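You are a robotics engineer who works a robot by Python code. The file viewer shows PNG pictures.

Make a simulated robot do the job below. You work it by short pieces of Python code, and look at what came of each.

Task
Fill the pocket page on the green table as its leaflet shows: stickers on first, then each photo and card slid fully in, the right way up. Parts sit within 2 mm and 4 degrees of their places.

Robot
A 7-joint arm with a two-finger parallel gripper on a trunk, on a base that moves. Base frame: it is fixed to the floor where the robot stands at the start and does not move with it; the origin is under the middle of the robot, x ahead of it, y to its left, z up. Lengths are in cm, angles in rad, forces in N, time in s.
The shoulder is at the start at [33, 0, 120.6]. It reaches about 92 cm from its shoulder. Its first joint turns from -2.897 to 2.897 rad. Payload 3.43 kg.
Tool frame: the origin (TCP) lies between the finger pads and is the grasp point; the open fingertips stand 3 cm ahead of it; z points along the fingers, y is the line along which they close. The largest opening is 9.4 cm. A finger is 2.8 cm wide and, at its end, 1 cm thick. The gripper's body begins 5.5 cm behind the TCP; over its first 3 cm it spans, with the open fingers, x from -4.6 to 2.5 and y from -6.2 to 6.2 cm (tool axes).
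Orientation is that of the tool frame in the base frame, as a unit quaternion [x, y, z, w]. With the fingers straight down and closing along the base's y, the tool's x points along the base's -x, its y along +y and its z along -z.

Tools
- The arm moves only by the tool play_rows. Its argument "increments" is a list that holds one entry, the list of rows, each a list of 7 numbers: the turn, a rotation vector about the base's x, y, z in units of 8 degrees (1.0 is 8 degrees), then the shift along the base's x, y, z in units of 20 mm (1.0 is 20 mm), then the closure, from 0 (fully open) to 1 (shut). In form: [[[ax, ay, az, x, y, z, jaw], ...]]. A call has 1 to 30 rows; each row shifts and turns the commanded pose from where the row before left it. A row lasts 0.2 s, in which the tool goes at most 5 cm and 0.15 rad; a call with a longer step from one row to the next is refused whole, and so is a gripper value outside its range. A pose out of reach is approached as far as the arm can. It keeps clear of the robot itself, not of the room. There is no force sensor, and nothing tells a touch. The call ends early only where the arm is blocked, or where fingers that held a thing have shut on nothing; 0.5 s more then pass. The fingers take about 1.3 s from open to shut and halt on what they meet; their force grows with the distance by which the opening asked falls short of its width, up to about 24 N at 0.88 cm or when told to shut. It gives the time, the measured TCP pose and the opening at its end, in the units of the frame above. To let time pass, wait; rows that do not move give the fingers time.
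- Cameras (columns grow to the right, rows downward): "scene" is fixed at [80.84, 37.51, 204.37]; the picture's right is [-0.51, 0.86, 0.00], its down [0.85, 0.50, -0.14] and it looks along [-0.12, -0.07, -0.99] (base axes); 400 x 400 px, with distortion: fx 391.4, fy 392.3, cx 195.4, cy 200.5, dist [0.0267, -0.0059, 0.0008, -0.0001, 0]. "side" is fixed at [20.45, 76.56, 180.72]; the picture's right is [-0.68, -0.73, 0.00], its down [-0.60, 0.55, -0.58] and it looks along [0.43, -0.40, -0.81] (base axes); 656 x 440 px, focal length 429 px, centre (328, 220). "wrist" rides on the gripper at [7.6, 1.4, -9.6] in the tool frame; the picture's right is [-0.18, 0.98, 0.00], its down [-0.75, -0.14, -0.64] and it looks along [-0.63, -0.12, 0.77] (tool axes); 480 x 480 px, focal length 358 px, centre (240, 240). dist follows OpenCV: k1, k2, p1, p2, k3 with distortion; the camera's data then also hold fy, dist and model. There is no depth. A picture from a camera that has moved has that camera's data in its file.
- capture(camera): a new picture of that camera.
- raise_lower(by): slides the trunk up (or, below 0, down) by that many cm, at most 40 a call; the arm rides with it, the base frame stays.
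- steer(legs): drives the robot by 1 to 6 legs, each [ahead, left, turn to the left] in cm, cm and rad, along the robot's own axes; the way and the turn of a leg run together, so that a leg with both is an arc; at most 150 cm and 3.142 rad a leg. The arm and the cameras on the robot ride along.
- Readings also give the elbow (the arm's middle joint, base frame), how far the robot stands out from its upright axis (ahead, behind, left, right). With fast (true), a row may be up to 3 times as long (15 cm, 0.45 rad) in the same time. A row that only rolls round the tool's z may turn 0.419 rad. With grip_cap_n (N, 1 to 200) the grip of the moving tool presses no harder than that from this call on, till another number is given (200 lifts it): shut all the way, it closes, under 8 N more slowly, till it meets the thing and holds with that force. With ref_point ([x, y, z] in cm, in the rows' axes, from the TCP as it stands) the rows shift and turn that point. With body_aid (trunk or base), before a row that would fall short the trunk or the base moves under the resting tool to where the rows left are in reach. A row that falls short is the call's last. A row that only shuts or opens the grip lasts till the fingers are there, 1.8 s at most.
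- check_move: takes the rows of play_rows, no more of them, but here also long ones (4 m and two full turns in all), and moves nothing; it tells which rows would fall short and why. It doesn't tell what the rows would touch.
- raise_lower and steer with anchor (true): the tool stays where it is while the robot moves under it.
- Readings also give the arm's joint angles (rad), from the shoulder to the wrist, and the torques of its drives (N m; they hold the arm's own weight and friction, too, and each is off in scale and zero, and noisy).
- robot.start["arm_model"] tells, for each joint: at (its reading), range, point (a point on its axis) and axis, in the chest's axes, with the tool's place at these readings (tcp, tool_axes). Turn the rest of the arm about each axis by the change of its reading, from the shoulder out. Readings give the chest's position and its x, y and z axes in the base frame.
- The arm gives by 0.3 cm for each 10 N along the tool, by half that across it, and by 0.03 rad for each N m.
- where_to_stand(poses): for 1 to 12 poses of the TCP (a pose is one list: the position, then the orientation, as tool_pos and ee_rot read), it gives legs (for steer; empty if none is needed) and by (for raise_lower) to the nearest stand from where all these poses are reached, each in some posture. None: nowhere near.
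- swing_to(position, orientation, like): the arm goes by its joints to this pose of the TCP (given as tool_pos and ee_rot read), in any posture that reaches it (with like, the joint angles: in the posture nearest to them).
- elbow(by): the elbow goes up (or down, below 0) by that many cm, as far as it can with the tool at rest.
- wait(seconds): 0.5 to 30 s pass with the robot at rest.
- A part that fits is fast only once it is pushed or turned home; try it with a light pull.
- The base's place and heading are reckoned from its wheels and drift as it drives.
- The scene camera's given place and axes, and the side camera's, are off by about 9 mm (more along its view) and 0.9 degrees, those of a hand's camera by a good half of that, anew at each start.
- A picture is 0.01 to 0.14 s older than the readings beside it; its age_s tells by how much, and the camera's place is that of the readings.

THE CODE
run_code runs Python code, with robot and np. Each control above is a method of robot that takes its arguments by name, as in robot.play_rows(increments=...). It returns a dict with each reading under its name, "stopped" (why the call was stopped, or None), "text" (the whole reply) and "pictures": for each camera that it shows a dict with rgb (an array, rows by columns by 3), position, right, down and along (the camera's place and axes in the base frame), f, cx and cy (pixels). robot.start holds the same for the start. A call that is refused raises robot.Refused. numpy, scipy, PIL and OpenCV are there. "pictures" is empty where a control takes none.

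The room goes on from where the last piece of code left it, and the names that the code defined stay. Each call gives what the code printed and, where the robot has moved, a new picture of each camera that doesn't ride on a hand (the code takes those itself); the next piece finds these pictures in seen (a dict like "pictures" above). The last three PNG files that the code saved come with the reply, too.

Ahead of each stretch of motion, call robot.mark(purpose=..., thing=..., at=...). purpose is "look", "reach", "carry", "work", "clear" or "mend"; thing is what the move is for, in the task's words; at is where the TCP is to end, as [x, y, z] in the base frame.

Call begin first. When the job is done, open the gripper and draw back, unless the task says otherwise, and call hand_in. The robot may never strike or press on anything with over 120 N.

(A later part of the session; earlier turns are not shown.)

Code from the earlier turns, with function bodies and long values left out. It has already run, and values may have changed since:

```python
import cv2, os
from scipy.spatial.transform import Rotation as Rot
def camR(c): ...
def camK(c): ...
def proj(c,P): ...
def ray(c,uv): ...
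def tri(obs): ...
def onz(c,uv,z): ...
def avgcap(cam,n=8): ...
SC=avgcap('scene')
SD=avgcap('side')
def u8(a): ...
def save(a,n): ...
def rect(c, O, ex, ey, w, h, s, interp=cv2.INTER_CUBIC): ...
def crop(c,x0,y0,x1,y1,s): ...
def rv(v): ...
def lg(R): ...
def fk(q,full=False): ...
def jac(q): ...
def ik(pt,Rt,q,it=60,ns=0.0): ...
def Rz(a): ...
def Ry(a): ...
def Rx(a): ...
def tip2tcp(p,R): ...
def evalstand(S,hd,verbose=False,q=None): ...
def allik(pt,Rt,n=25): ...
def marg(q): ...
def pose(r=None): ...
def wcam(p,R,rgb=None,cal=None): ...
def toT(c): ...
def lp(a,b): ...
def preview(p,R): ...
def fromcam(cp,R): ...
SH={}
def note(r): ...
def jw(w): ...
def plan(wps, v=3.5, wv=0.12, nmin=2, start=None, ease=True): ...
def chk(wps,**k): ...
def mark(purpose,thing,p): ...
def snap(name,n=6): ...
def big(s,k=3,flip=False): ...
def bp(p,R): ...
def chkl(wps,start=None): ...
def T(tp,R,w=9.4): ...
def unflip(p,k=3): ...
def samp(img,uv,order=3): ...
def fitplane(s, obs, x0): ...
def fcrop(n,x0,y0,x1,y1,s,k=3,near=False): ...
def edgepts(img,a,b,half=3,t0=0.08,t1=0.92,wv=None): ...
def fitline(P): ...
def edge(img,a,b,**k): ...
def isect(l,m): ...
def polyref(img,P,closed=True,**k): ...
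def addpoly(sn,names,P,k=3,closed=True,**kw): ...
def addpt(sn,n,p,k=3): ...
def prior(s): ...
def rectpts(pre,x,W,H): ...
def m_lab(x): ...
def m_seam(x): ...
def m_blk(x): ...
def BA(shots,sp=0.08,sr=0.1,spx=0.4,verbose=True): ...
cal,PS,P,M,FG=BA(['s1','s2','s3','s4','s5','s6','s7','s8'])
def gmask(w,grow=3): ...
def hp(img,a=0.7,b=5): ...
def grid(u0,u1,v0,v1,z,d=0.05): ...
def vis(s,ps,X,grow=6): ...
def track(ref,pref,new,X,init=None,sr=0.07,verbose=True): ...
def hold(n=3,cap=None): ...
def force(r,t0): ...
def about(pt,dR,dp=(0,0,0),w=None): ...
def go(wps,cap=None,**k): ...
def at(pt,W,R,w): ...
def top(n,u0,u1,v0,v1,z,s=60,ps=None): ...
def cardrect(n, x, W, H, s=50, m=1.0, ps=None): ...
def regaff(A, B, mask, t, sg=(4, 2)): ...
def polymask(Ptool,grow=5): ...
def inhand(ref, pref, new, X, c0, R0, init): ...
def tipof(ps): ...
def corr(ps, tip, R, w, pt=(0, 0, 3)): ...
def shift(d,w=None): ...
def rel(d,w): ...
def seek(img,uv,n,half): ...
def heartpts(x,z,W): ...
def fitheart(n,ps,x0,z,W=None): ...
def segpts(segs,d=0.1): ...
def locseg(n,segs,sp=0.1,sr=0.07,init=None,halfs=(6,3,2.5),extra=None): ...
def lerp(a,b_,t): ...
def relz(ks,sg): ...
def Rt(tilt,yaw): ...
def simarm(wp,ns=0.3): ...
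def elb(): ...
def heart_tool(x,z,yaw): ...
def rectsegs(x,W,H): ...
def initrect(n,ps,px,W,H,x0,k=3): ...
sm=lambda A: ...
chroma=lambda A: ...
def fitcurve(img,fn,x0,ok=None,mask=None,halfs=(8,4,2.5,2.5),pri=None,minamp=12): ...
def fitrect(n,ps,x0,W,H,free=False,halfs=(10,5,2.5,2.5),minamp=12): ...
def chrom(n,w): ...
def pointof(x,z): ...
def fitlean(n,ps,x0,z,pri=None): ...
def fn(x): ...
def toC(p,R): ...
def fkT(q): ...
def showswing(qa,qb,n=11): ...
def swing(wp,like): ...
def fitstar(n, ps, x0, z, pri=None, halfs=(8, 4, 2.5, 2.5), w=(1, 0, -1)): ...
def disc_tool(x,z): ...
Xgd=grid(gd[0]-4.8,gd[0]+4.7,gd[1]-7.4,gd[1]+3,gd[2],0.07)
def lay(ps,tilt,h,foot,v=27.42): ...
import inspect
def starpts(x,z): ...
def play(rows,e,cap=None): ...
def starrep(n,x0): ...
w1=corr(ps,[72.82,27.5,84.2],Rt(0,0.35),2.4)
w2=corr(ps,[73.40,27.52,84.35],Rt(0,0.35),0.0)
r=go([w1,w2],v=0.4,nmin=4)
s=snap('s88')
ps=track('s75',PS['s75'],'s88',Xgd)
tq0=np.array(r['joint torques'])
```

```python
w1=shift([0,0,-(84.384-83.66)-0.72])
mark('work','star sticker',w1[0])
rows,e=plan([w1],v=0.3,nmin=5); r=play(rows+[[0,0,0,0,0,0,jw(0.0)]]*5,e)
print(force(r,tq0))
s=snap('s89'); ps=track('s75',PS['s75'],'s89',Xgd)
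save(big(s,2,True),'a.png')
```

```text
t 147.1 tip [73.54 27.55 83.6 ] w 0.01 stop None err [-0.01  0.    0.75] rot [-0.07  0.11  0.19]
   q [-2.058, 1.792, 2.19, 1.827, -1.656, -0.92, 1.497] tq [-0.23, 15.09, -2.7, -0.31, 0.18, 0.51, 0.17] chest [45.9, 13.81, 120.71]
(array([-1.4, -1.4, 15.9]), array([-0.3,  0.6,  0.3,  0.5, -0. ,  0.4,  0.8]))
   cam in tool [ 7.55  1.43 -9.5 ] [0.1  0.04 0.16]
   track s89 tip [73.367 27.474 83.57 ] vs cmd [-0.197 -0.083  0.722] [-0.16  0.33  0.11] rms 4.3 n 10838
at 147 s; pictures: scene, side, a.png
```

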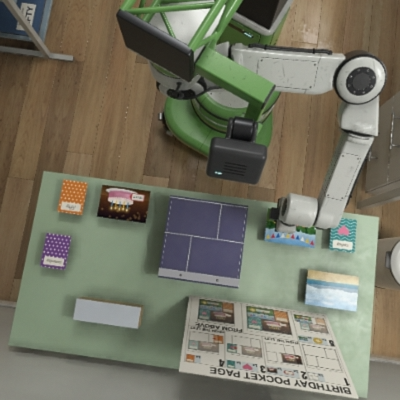

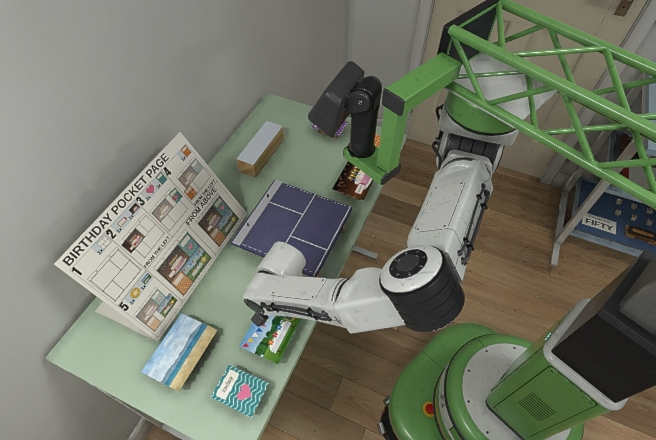

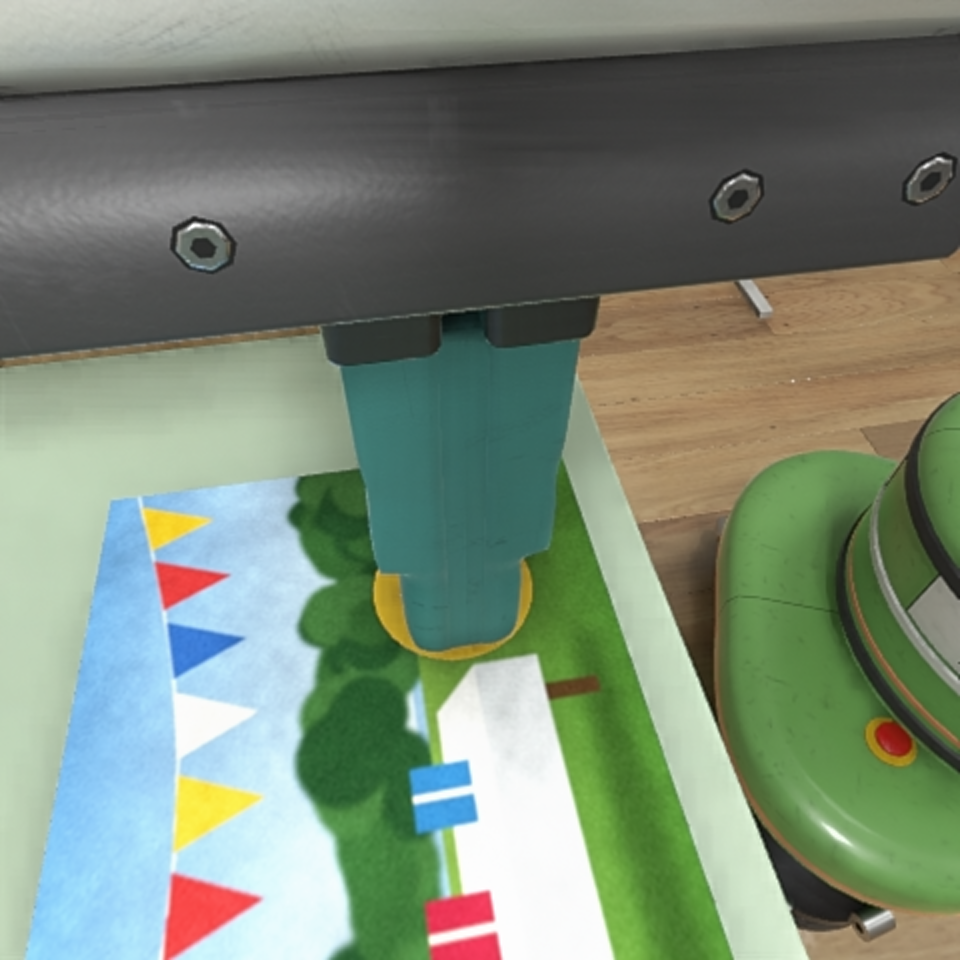

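```python
w1=shift([0,0,1.3],0.0); w2=shift([0.28,0.03,1.6],4.3)
mark('work','star sticker',w2[0])
rows1,e1=plan([w1],v=0.5,nmin=3); rows2,e2=plan([w2],v=0.2,nmin=4,start=e1)
r=play(rows1+rows2,e2)
s=snap('s90'); ps=track('s75',PS['s75'],'s90',Xgd)
tq0=np.array(r['joint torques'])
x=starrep('s90',[75.0,27.58,2,0,0])
save(big(s,2,True),'a.png')
```

```text
t 149.5 tip [73.73 27.6  84.41] w 4.30 stop None err [-0.1   0.01 -0.04] rot [0.02 0.17 0.03]
   q [-2.065, 1.806, 2.171, 1.833, -1.674, -0.937, 1.506] tq [-0.66, 19.78, -6.9, 0.45, -0.97, 0.05, 0.15] chest [45.93, 13.83, 120.7]
   cam in tool [ 7.56  1.45 -9.66] [-0.05 -0.03  0.18]
   track s90 tip [73.629 27.54  84.558] vs cmd [-0.216 -0.047  0.11 ] [-0.21  0.22  0.08] rms 4.5 n 9680
   star foot U,V,yaw,lean [ 73.668  29.1    80.869   1.25  -78.881] rms 0.32 n 220 near edge [73.16 25.94 83.62] [-1.59 -0.48  3.94]
   top [75.01 27.58 83.58] bottom [71.82 27.47 83.59] flat centre err [-0.007  0.062] yaw err 1.64 anchor [72.63 27.5  85.34]
at 150 s; pictures: scene, side, a.png
```

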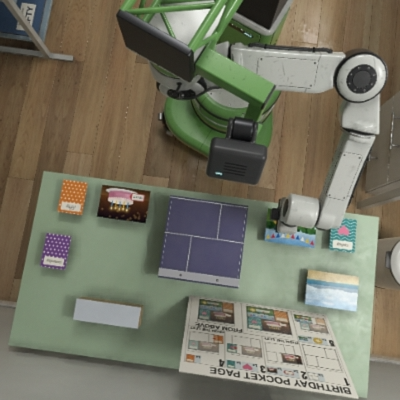

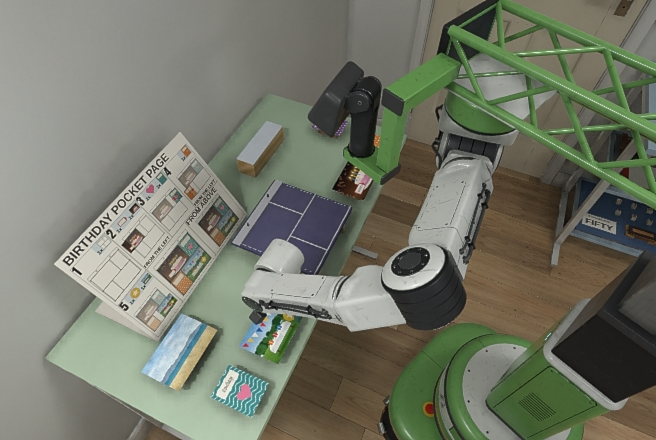

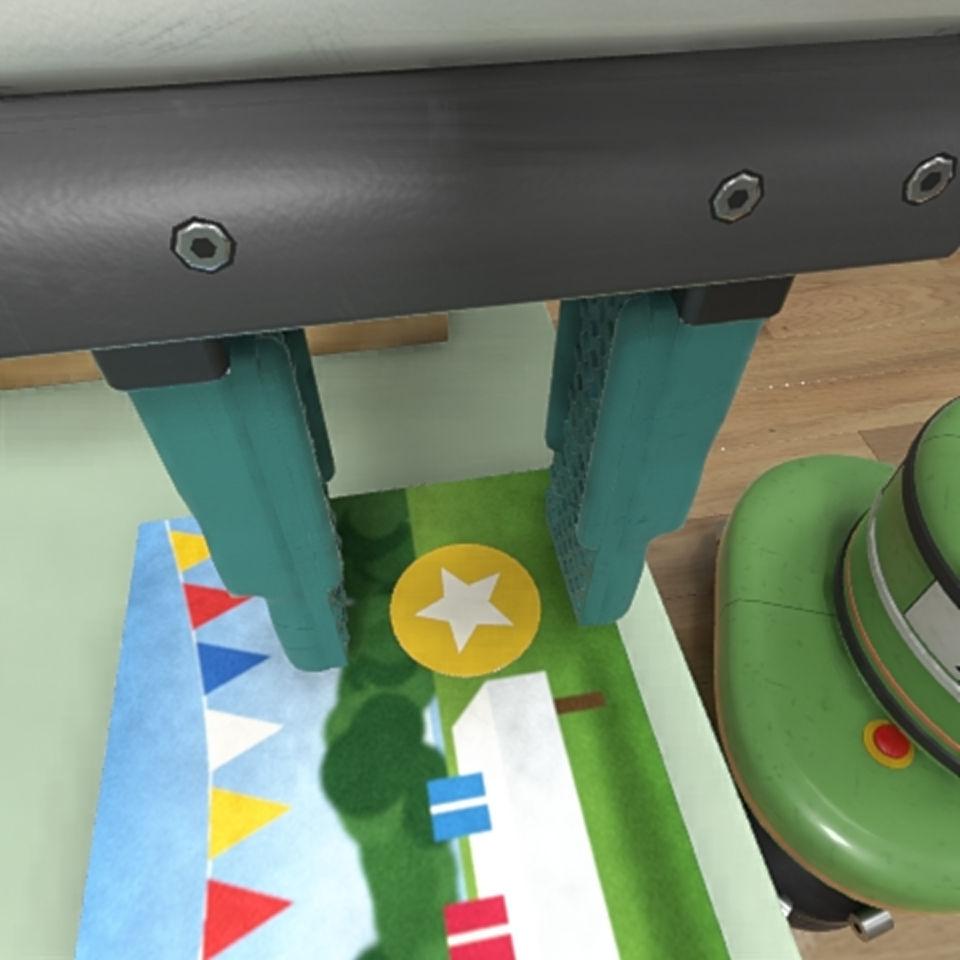

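```python
w1=shift([0,0,-(84.558-83.57)],4.3)
mark('work','star sticker',w1[0])
r=go([w1],v=0.3,nmin=4); print(force(r,tq0))
s=snap('s91'); ps=track('s90',PS['s90'],'s91',Xgd)
r=go([shift([0,0,0],2.8)],cap=3,nmin=2)
s=snap('s92'); ps=track('s90',PS['s90'],'s92',Xgd); print(force(r,tq0))
x=starrep('s92',[75.0,27.58,2,0,0])
save(big(s,2,True),'a.png')
```

```text
t 150.8 tip [73.84 27.53 83.62] w 4.30 stop None err [ 0.01 -0.06  0.16] rot [0.02 0.17 0.03]
   q [-2.056, 1.785, 2.182, 1.82, -1.656, -0.93, 1.501] tq [0.55, 19.38, -6.6, 0.09, -1.01, 0.09, 0.12] chest [45.92, 13.83, 120.7]
(array([-0.5,  0.3,  1.5]), array([ 3.2,  0.5,  0.6, -1.8, -0.6, -1. , -0.6]))
   cam in tool [ 7.62  1.38 -9.52] [-0.06 -0.07  0.17]
   track s91 tip [73.682 27.533 83.564] vs cmd [-0.163 -0.055  0.104] [-0.17  0.29  0.09] rms 3.0 n 12987
t 152.3 tip [73.85 27.47 83.64] w 2.70 stop None err [-0.   -0.11  0.18] rot [-0.1  -0.05  0.03]
   q [-2.059, 1.785, 2.18, 1.824, -1.651, -0.929, 1.497] tq [0.05, 19.48, -5.86, 0.03, -0.98, 0.07, 0.1] chest [45.93, 13.84, 120.7]
   cam in tool [ 7.61  1.45 -9.58] [0.05 0.12 0.16]
   track s92 tip [73.188 27.561 83.566] vs cmd [-0.656 -0.026  0.107] [-0.01 -0.12 -1.67] rms 14.8 n 11904
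(array([-0.1,  0.1,  2.6]), array([ 2.2,  1.5,  1.6, -2. , -1.5,  0. , -1. ]))
   star foot U,V,yaw,lean [ 73.669  29.096  81.437   0.618 -78.915] rms 0.27 n 149 near edge [73.19 25.93 83.59] [-1.63  0.04  2.98]
   top [75.03 27.58 83.57] bottom [71.83 27.44 83.57] flat centre err [0.01  0.055] yaw err 2.17 anchor [72.18 27.55 84.34]
at 152 s; pictures: scene, side, a.png
```

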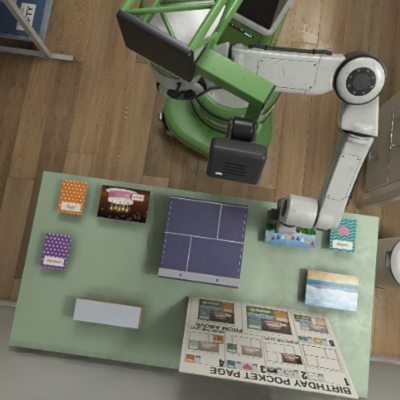

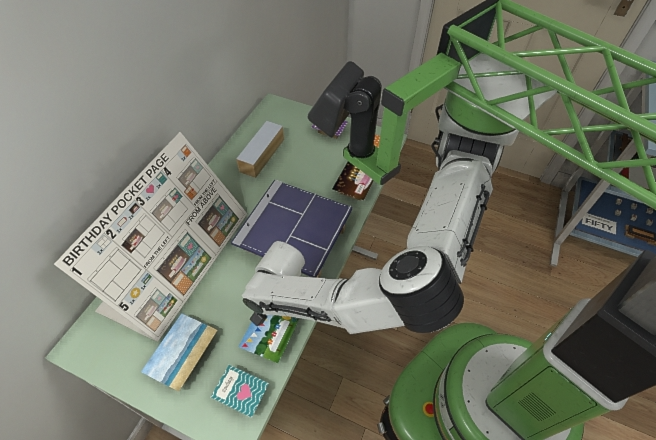

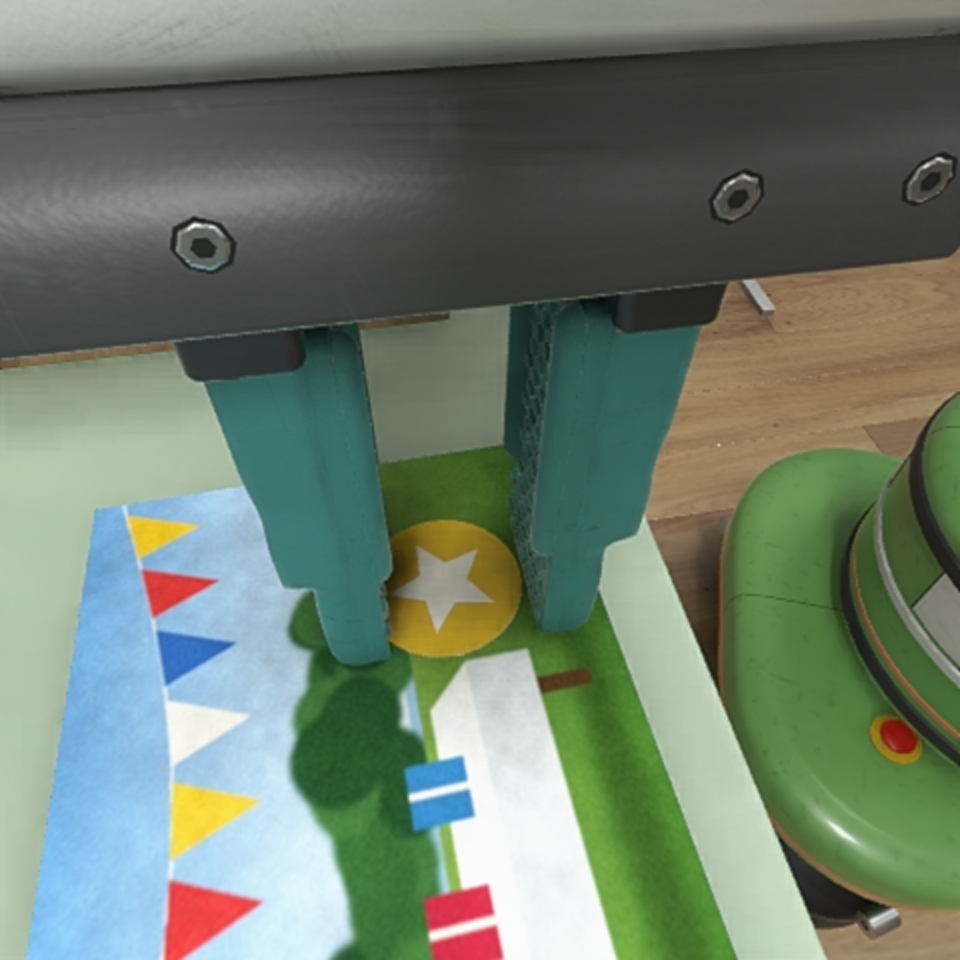

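```python
w1=shift([0,0,1.5],2.8); w2=shift([0.0,-1.5,8.0],2.8)
mark('clear','star sticker',w2[0])
r=go([w1,w2],cap=20,v=2.0,nmin=5)
s=snap('s93')
save(big(s,2,True),'a.png')
cs=avgcap('side',8); cc=avgcap('scene',8)
print(cs.keys())
print(robot.start['arm_model'])
save(cv2.resize(cs['rgb'][230:380,220:420],None,fx=6,fy=6,interpolation=cv2.INTER_CUBIC),'b.png')
```

```text
t 153.9 tip [73.82 26.13 91.52] w 2.70 stop None err [-0.02  0.05  0.06] rot [-0.01  0.01  0.03]
   q [-2.135, 1.89, 2.016, 1.932, -1.742, -1.051, 1.491] tq [0.49, 18.85, -7.68, -0.7, -1.1, 0.05, 0.01] chest [45.93, 13.84, 120.62]
   cam in tool [ 7.52  1.4  -9.54] [-0.05  0.07  0.15]
dict_keys(['position', 'right', 'down', 'along', 'f', 'cx', 'cy', 'age_s', 'rgb'])
{'at': [-0.22567, 1.58371, 1.08978, 1.94901, -1.7743, -2.00992, -1.77221], 'range': [[-2.86234, 2.86234], [-1.15192, 2.16421], [-2.56563, 2.56563], [0.03491, 2.56563], [-2.86234, 2.86234], [-2.00713, 2.00713], [-3.00197, 3.00197]], 'point': [[-0.03, 0.0, 10.03], [-0.03, 0.0, 0.03], [10.82, 2.49, 0.18], [36.85, 5.05, 2.25], [38.61, -4.7, 7.42], [28.23, -23.25, 16.93], [28.23, -23.25, 9.93]], 'axis': [[0.0002, 0.0, -1.0], [0.2237, -0.9747, 0.0], [0.9746, 0.2237, 0.0132], [0.1149, -0.4484, -0.8864], [-0.1811, -0.8868, 0.4252], [-0.9798, 0.2, -0.0002], [0.0002, 0.0, -1.0]], 'slides': [False, False, False, False, False, False, False], 'tcp': [28.23, -23.25, -3.57], 'tool_axes': [[-1.0, -0.0001, -0.0002], [-0.0001, 1.0, 0.0], [0.0002, 0.0, -1.0]]}
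at 154 s; pictures: scene, side, a.png, b.png
```

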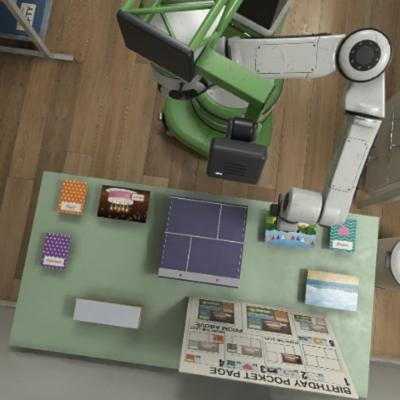

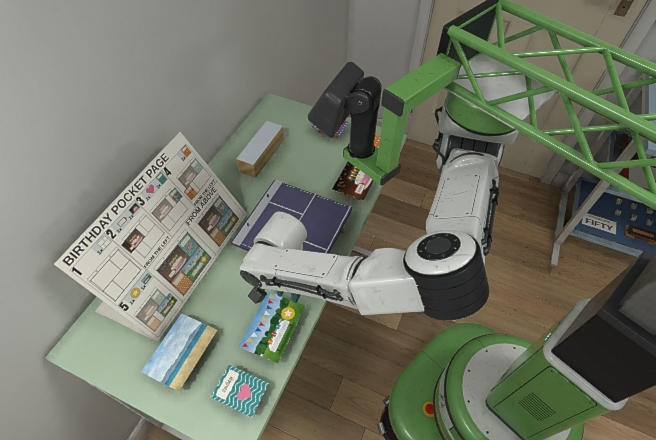

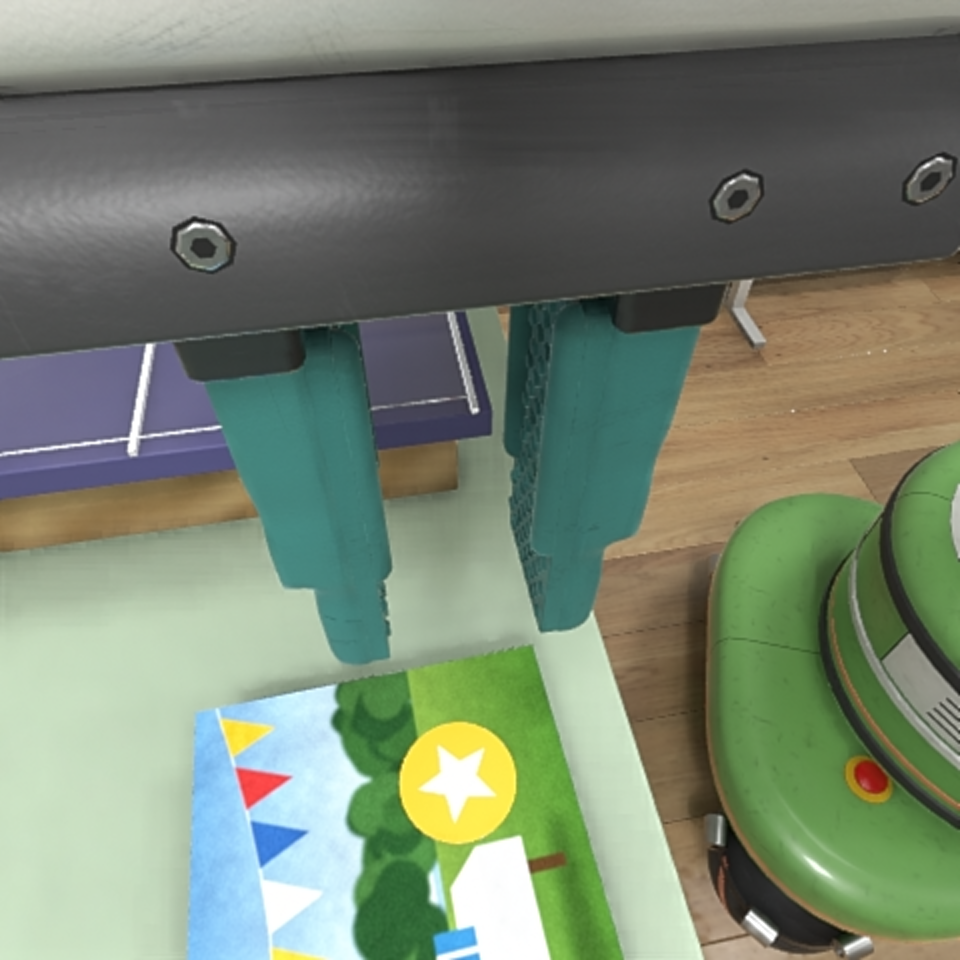

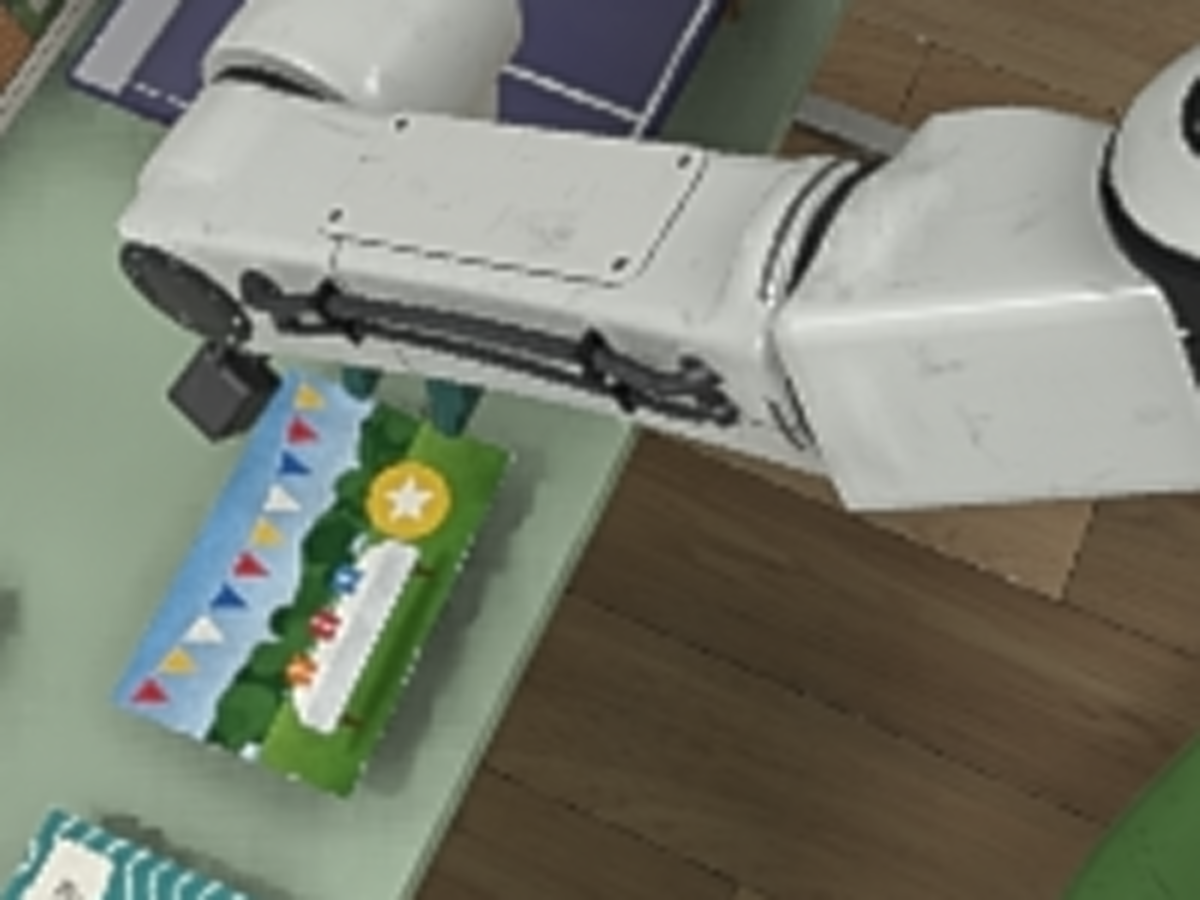

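```python
c=wcam(np.zeros(3),np.eye(3))
def tray(x,y,k=2): return ray(c,[480-x/k,480-y/k])
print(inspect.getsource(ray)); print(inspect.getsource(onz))
for (x,y) in [(955,256),(0,358),(940,36),(0,93),(725,285),(612,297),(178,343),(302,330)]:
    d=np.array(tray(x,y)).reshape(-1)[-3:]
    p=c['position']; print((x,y),'on z=-5.5',(p+d*(-5.5-p[2])/d[2]).round(2),'on x=2.5',(p+d*(2.5-p[0])/d[0]).round(2),'on x=1.5',(p+d*(1.5-p[0])/d[0]).round(2))
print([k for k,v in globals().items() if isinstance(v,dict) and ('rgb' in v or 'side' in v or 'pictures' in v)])
a=robot.start['pictures']['side']['rgb']; save(cv2.resize(a,None,fx=2,fy=2,interpolation=cv2.INTER_CUBIC),'a.png')
a=robot.start['pictures']['scene']['rgb']; save(cv2.resize(a,None,fx=3,fy=3,interpolation=cv2.INTER_CUBIC),'b.png')
```

```text
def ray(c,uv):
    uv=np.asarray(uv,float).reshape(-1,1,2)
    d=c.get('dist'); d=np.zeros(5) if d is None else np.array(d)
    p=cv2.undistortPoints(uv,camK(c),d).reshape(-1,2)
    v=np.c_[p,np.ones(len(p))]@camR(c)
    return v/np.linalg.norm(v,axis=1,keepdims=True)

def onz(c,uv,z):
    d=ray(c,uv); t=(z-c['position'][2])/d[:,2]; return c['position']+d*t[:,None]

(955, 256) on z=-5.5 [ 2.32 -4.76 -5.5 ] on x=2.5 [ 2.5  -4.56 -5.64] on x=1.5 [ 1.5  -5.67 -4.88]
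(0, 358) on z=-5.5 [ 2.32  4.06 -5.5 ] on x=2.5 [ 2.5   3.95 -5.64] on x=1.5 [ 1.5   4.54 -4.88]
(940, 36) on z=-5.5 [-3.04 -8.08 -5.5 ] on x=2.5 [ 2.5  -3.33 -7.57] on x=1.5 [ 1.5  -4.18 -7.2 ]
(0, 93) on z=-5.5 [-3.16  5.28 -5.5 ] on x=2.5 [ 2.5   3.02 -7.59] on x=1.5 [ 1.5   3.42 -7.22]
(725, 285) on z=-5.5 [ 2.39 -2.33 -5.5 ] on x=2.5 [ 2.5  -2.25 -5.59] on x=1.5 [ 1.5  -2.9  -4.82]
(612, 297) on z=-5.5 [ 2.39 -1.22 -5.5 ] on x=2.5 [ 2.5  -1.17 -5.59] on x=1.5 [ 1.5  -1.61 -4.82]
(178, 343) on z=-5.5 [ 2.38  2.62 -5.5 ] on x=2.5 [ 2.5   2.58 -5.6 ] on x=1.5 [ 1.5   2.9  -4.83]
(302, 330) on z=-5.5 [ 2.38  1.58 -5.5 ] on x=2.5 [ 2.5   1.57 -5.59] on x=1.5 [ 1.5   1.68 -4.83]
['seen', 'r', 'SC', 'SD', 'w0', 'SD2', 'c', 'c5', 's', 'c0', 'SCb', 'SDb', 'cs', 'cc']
at 154 s; pictures: a.png, b.png
```

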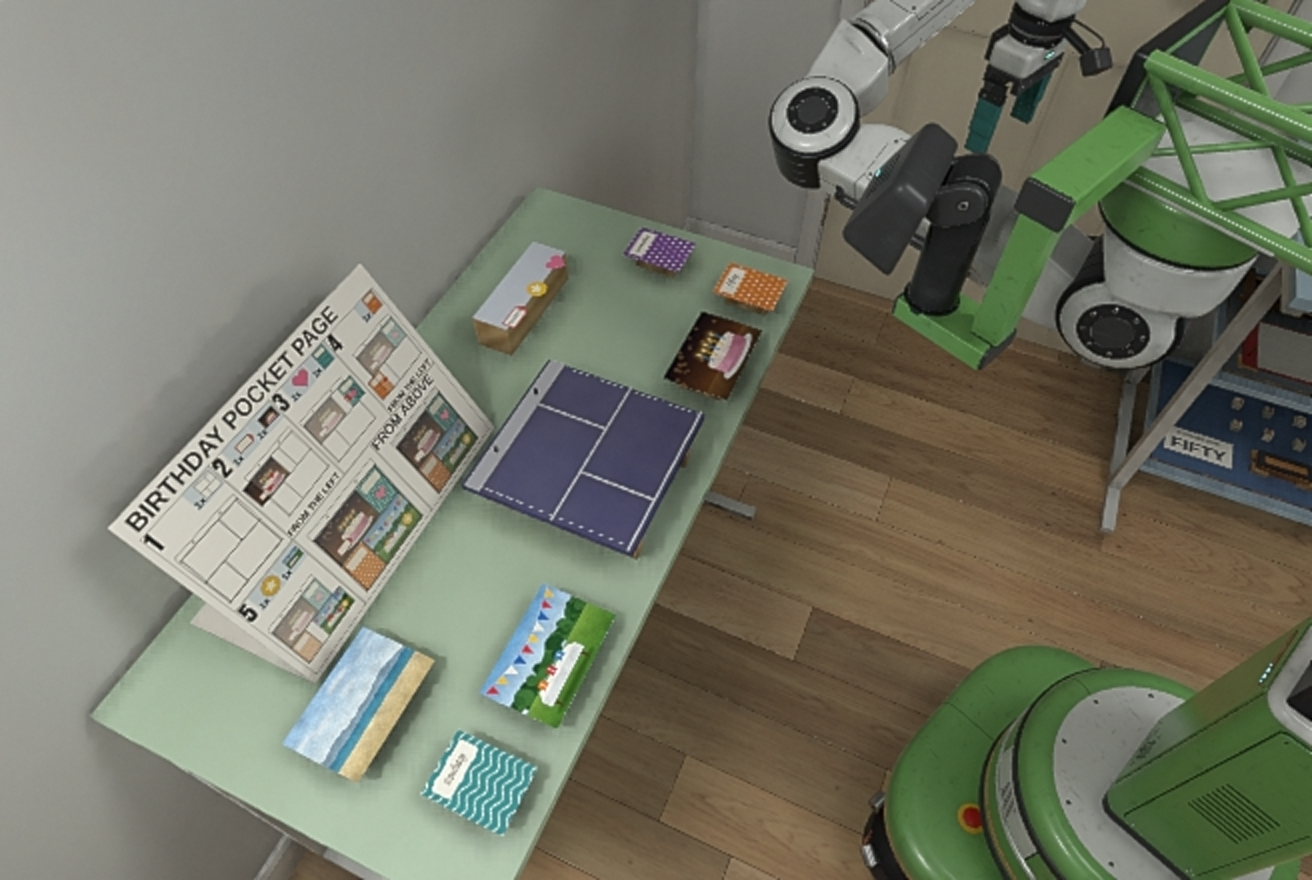

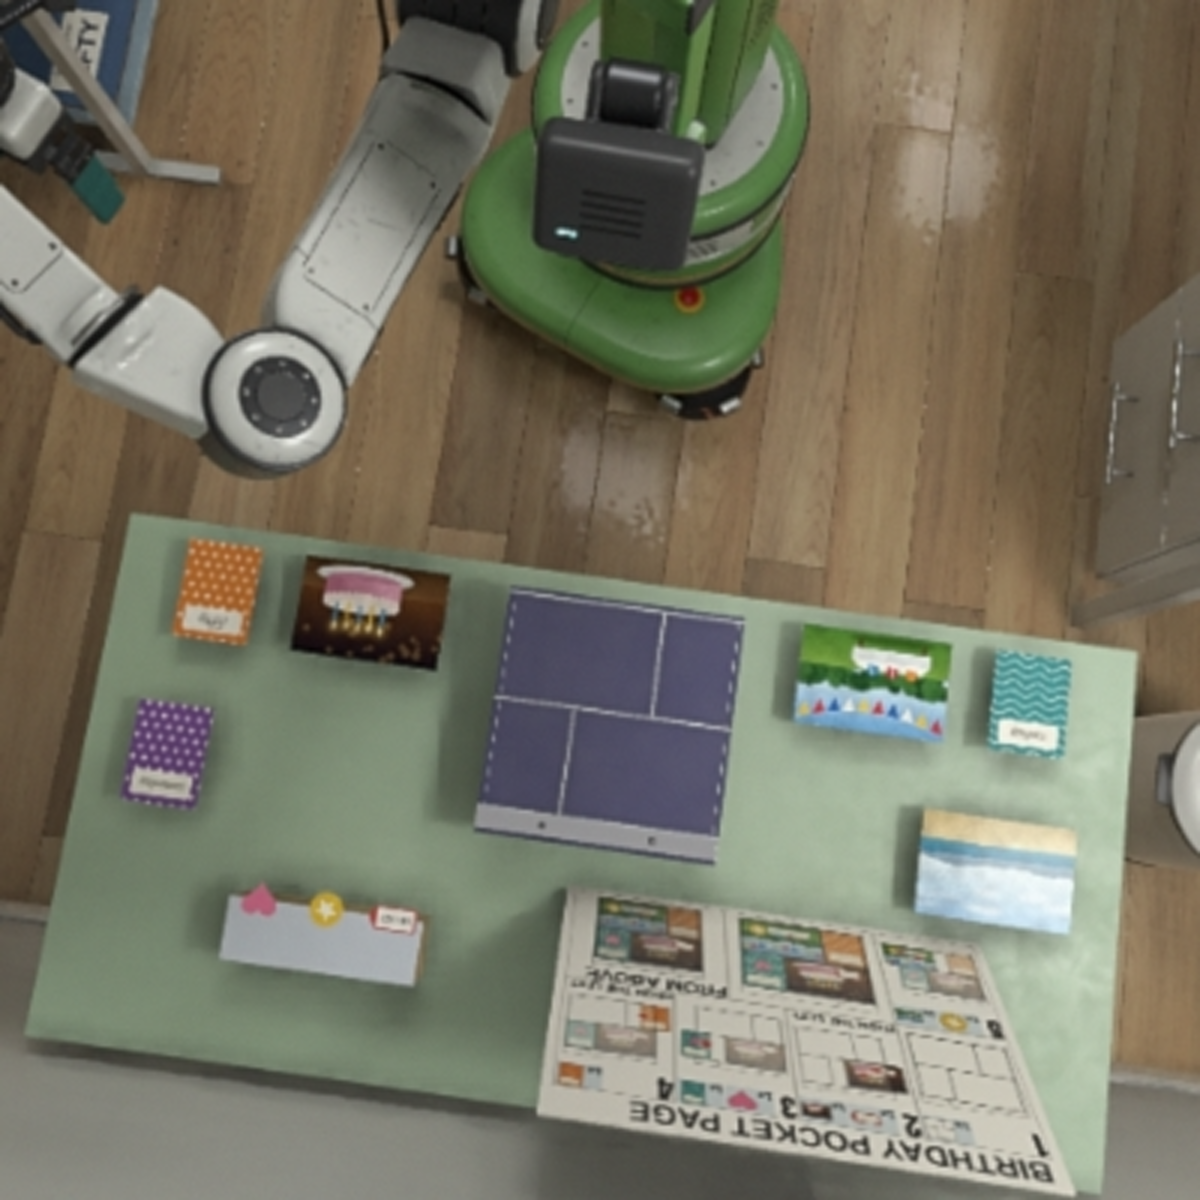

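```python
st=robot.start; p0=np.array(st['tool_pos']); R0=Rot.from_quat(st['ee_rot']).as_matrix()
def boxlines(x,y,z):
    L=[]
    for a in x:
        for b_ in y: L.append([[a,b_,z[0]],[a,b_,z[1]]])
    for a in x:
        for b_ in z: L.append([[a,y[0],b_],[a,y[1],b_]])
    for a in y:
        for b_ in z: L.append([[x[0],a,b_],[x[1],a,b_]])
    return np.array(L,float)
outs=[]
for nm,(x0,y0,x1,y1),K in [('side',(470,0,570,90),8),('scene',(0,0,100,90),8)]:
    c=st['pictures'][nm]; c=dict(c); c['position']=np.array(c['position'])
    src={'side':SD,'scene':SC}[nm]['rgb']
    a=u8(cv2.resize(np.asarray(src,np.float32)[y0:y1,x0:x1],None,fx=K,fy=K,interpolation=cv2.INTER_CUBIC)); a=u8(255*(a/255.)**0.6); b_=a.copy()
    for l in boxlines((-2.4,2.4),(-6.2,6.2),(-5.5,-7.6)):
        uv=(proj(c,p0+l@R0.T)-[x0,y0])*K; cv2.line(b_,tuple(map(int,uv[0])),tuple(map(int,uv[1])),(255,0,0),1)
    for yy in [(4.7,5.7),(-4.7,-5.7)]:
      for l in boxlines((-1.4,1.4),yy,(3.1,-5.5)):
        uv=(proj(c,p0+l@R0.T)-[x0,y0])*K; cv2.line(b_,tuple(map(int,uv[0])),tuple(map(int,uv[1])),(255,255,0),1)
    outs.append(np.hstack([a,b_]))
print(st['gripper_width'])
save(np.vstack(outs),'a.png')
```

```text
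9.39
at 154 s; pictures: a.png
```

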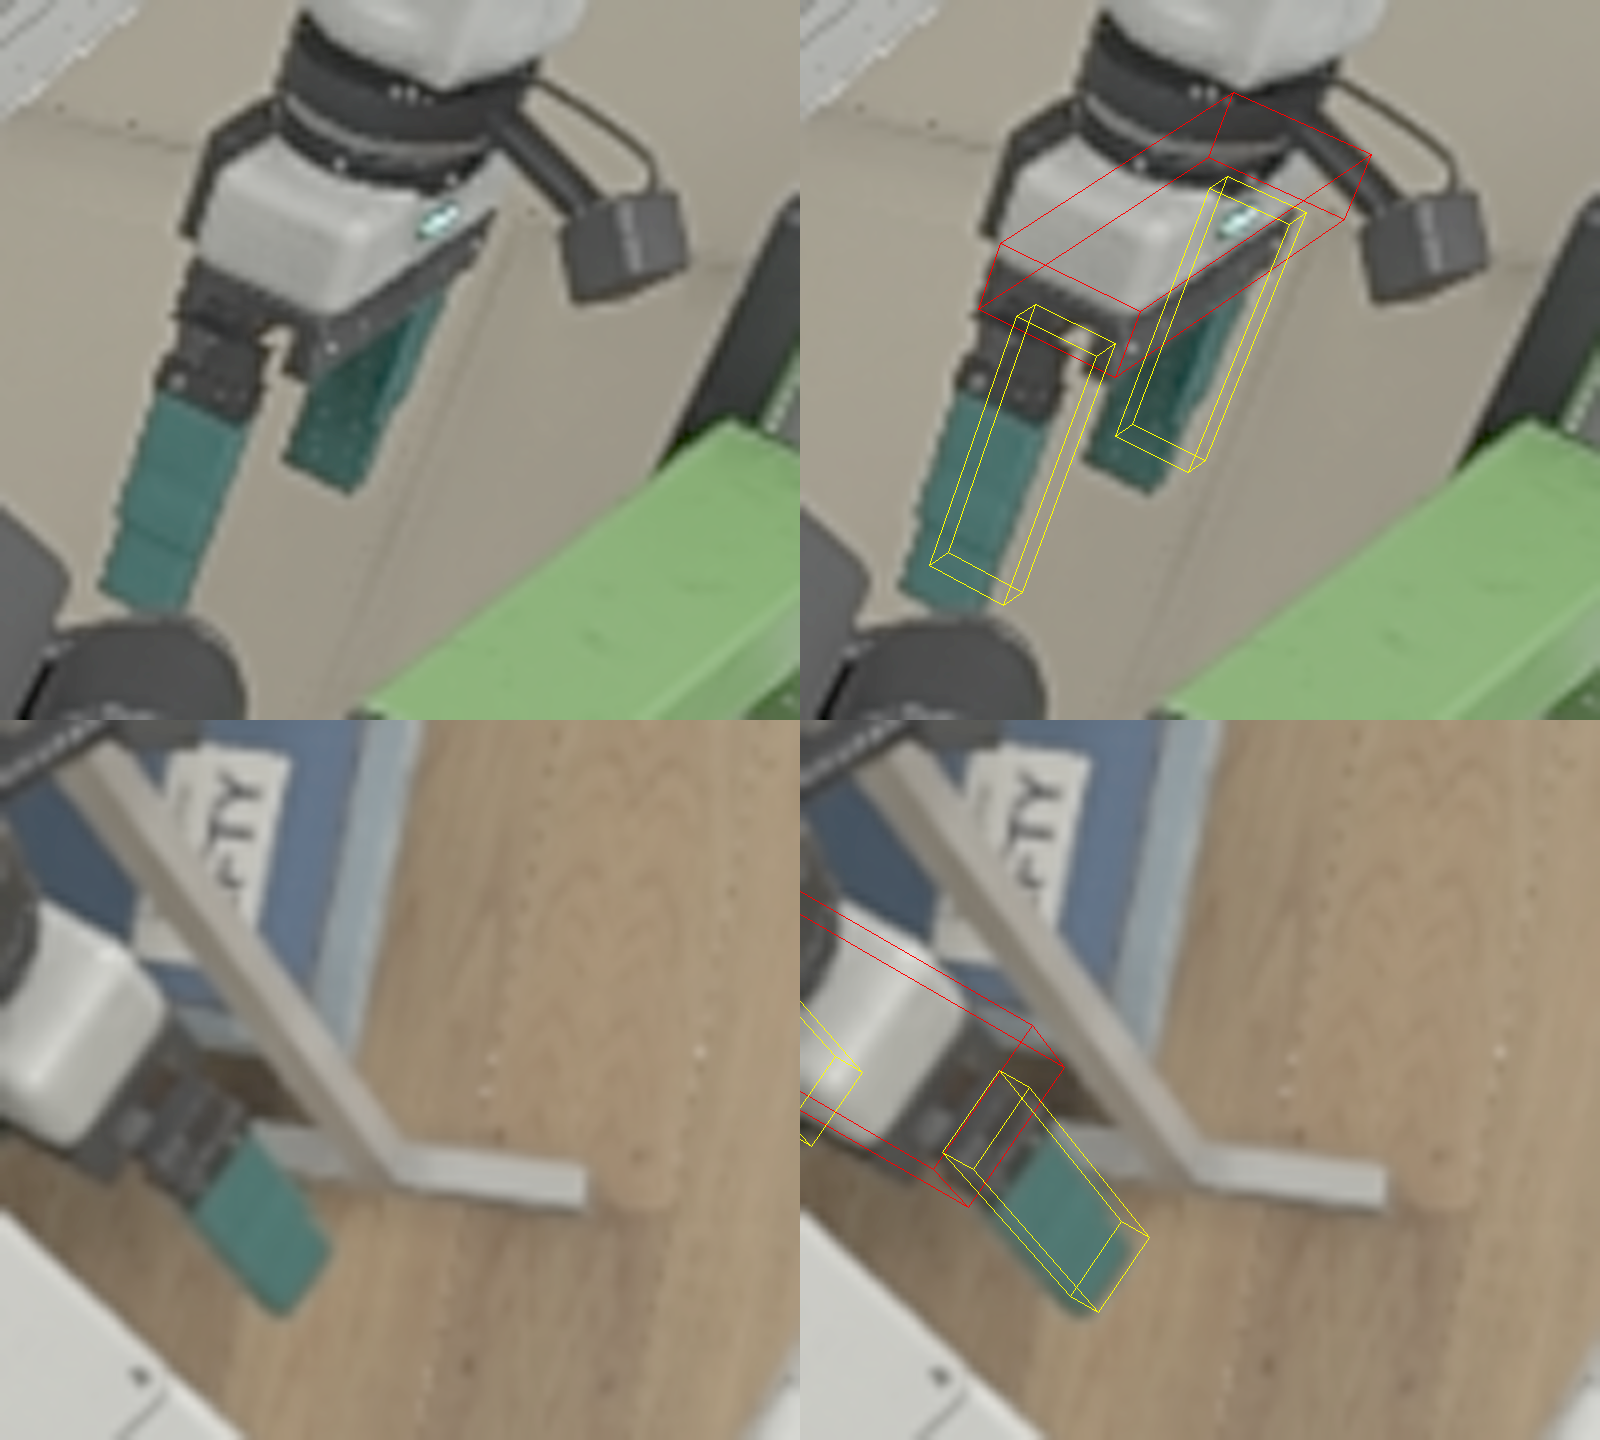

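```python
outs=[]
th=np.linspace(0,2*np.pi,41)
for nm,(x0,y0,x1,y1),K,off in [('side',(470,0,570,90),12,(-34/8,22/8)),('scene',(0,0,60,90),12,(-18/8,11/8))]:
    c=dict(st['pictures'][nm]); c['position']=np.array(c['position'])
    src={'side':SD,'scene':SC}[nm]['rgb']
    a=u8(cv2.resize(np.asarray(src,np.float32)[y0:y1,x0:x1],None,fx=K,fy=K,interpolation=cv2.INTER_CUBIC)); b_=u8(255*(a/255.)**0.6).copy()
    def dr(l,col):
        uv=(proj(c,p0+l@R0.T)+off-[x0,y0])*K; cv2.polylines(b_,[uv.round().astype(np.int32)],False,col,1)
    for l in boxlines((-2.4,2.4),(-4.7,4.7),(-5.55,-7.6)): dr(l,(255,0,0))
    for l in boxlines((-2.4,2.4),(-4.7,4.7),(-11,-7.6)): dr(l,(255,0,0))
    for z in(-11,-13.5): dr(np.c_[3.3*np.cos(th),3.3*np.sin(th),0*th+z],(0,255,255))
    for yy in [(4.7,5.7),(-4.7,-5.7)]:
      for l in boxlines((-1.4,1.4),yy,(3.1,-5.5)): dr(l,(255,255,0))
    outs.append(b_)
save(np.hstack(outs),'a.png')
```

```text
at 154 s; pictures: a.png
```

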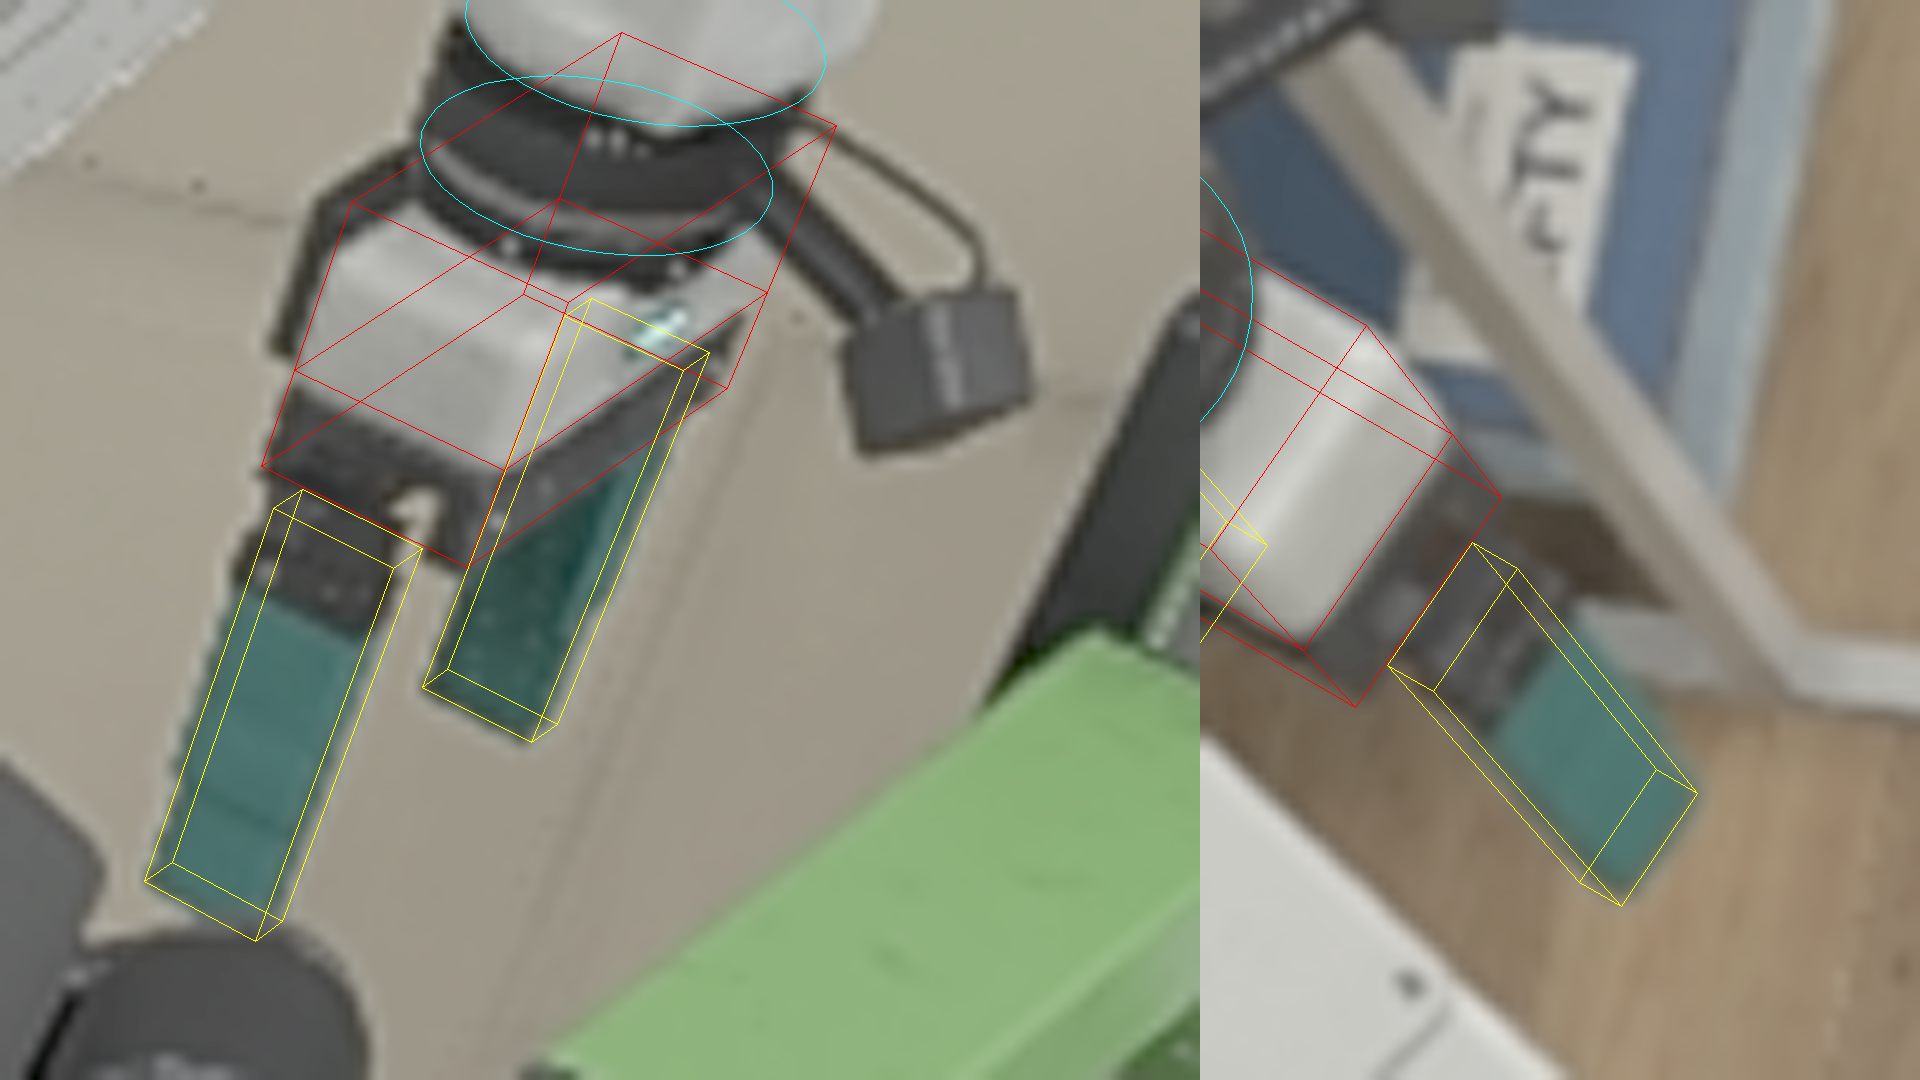

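```python
s=snap('s94',16)
a=fcrop('s94',0,300,280,520,9,2); b_=fcrop('s94',330,290,530,510,9,2)
save(np.hstack([a,b_]),'a.png')
save(np.hstack([big(SH[n],1.4,True) for n in('s3','s68','s72')]),'b.png')
print(M.keys(), M['seam'])
```

```text
cam in tool [ 7.52  1.4  -9.54] [-0.05  0.07  0.15]
dict_keys(['cake', 'or', 'lab', 'seam', 'blk']) [82.49788047  5.70232324 87.62931298  0.18653949 23.72097101 10.58750839]
at 154 s; pictures: none, as the robot has not moved
```

View /tmp/a.png

```text
The path /tmp/a.png does not exist. Please provide a valid path.
```

```python
import os; print(os.getcwd(), a.shape, b_.shape, os.path.getsize('a.png'))
save(fcrop('s94',0,320,260,520,9,2),'c.png'); save(fcrop('s94',330,320,530,500,9,2),'d.png')
save(np.hstack([big(SH[n],1.2,True) for n in('s3','s68','s72')]),'e.png')
```

```text
/workdir/runs/start0 (990, 1260, 3) (990, 900, 3) 675509
at 154 s; pictures: c.png, d.png, e.png
```

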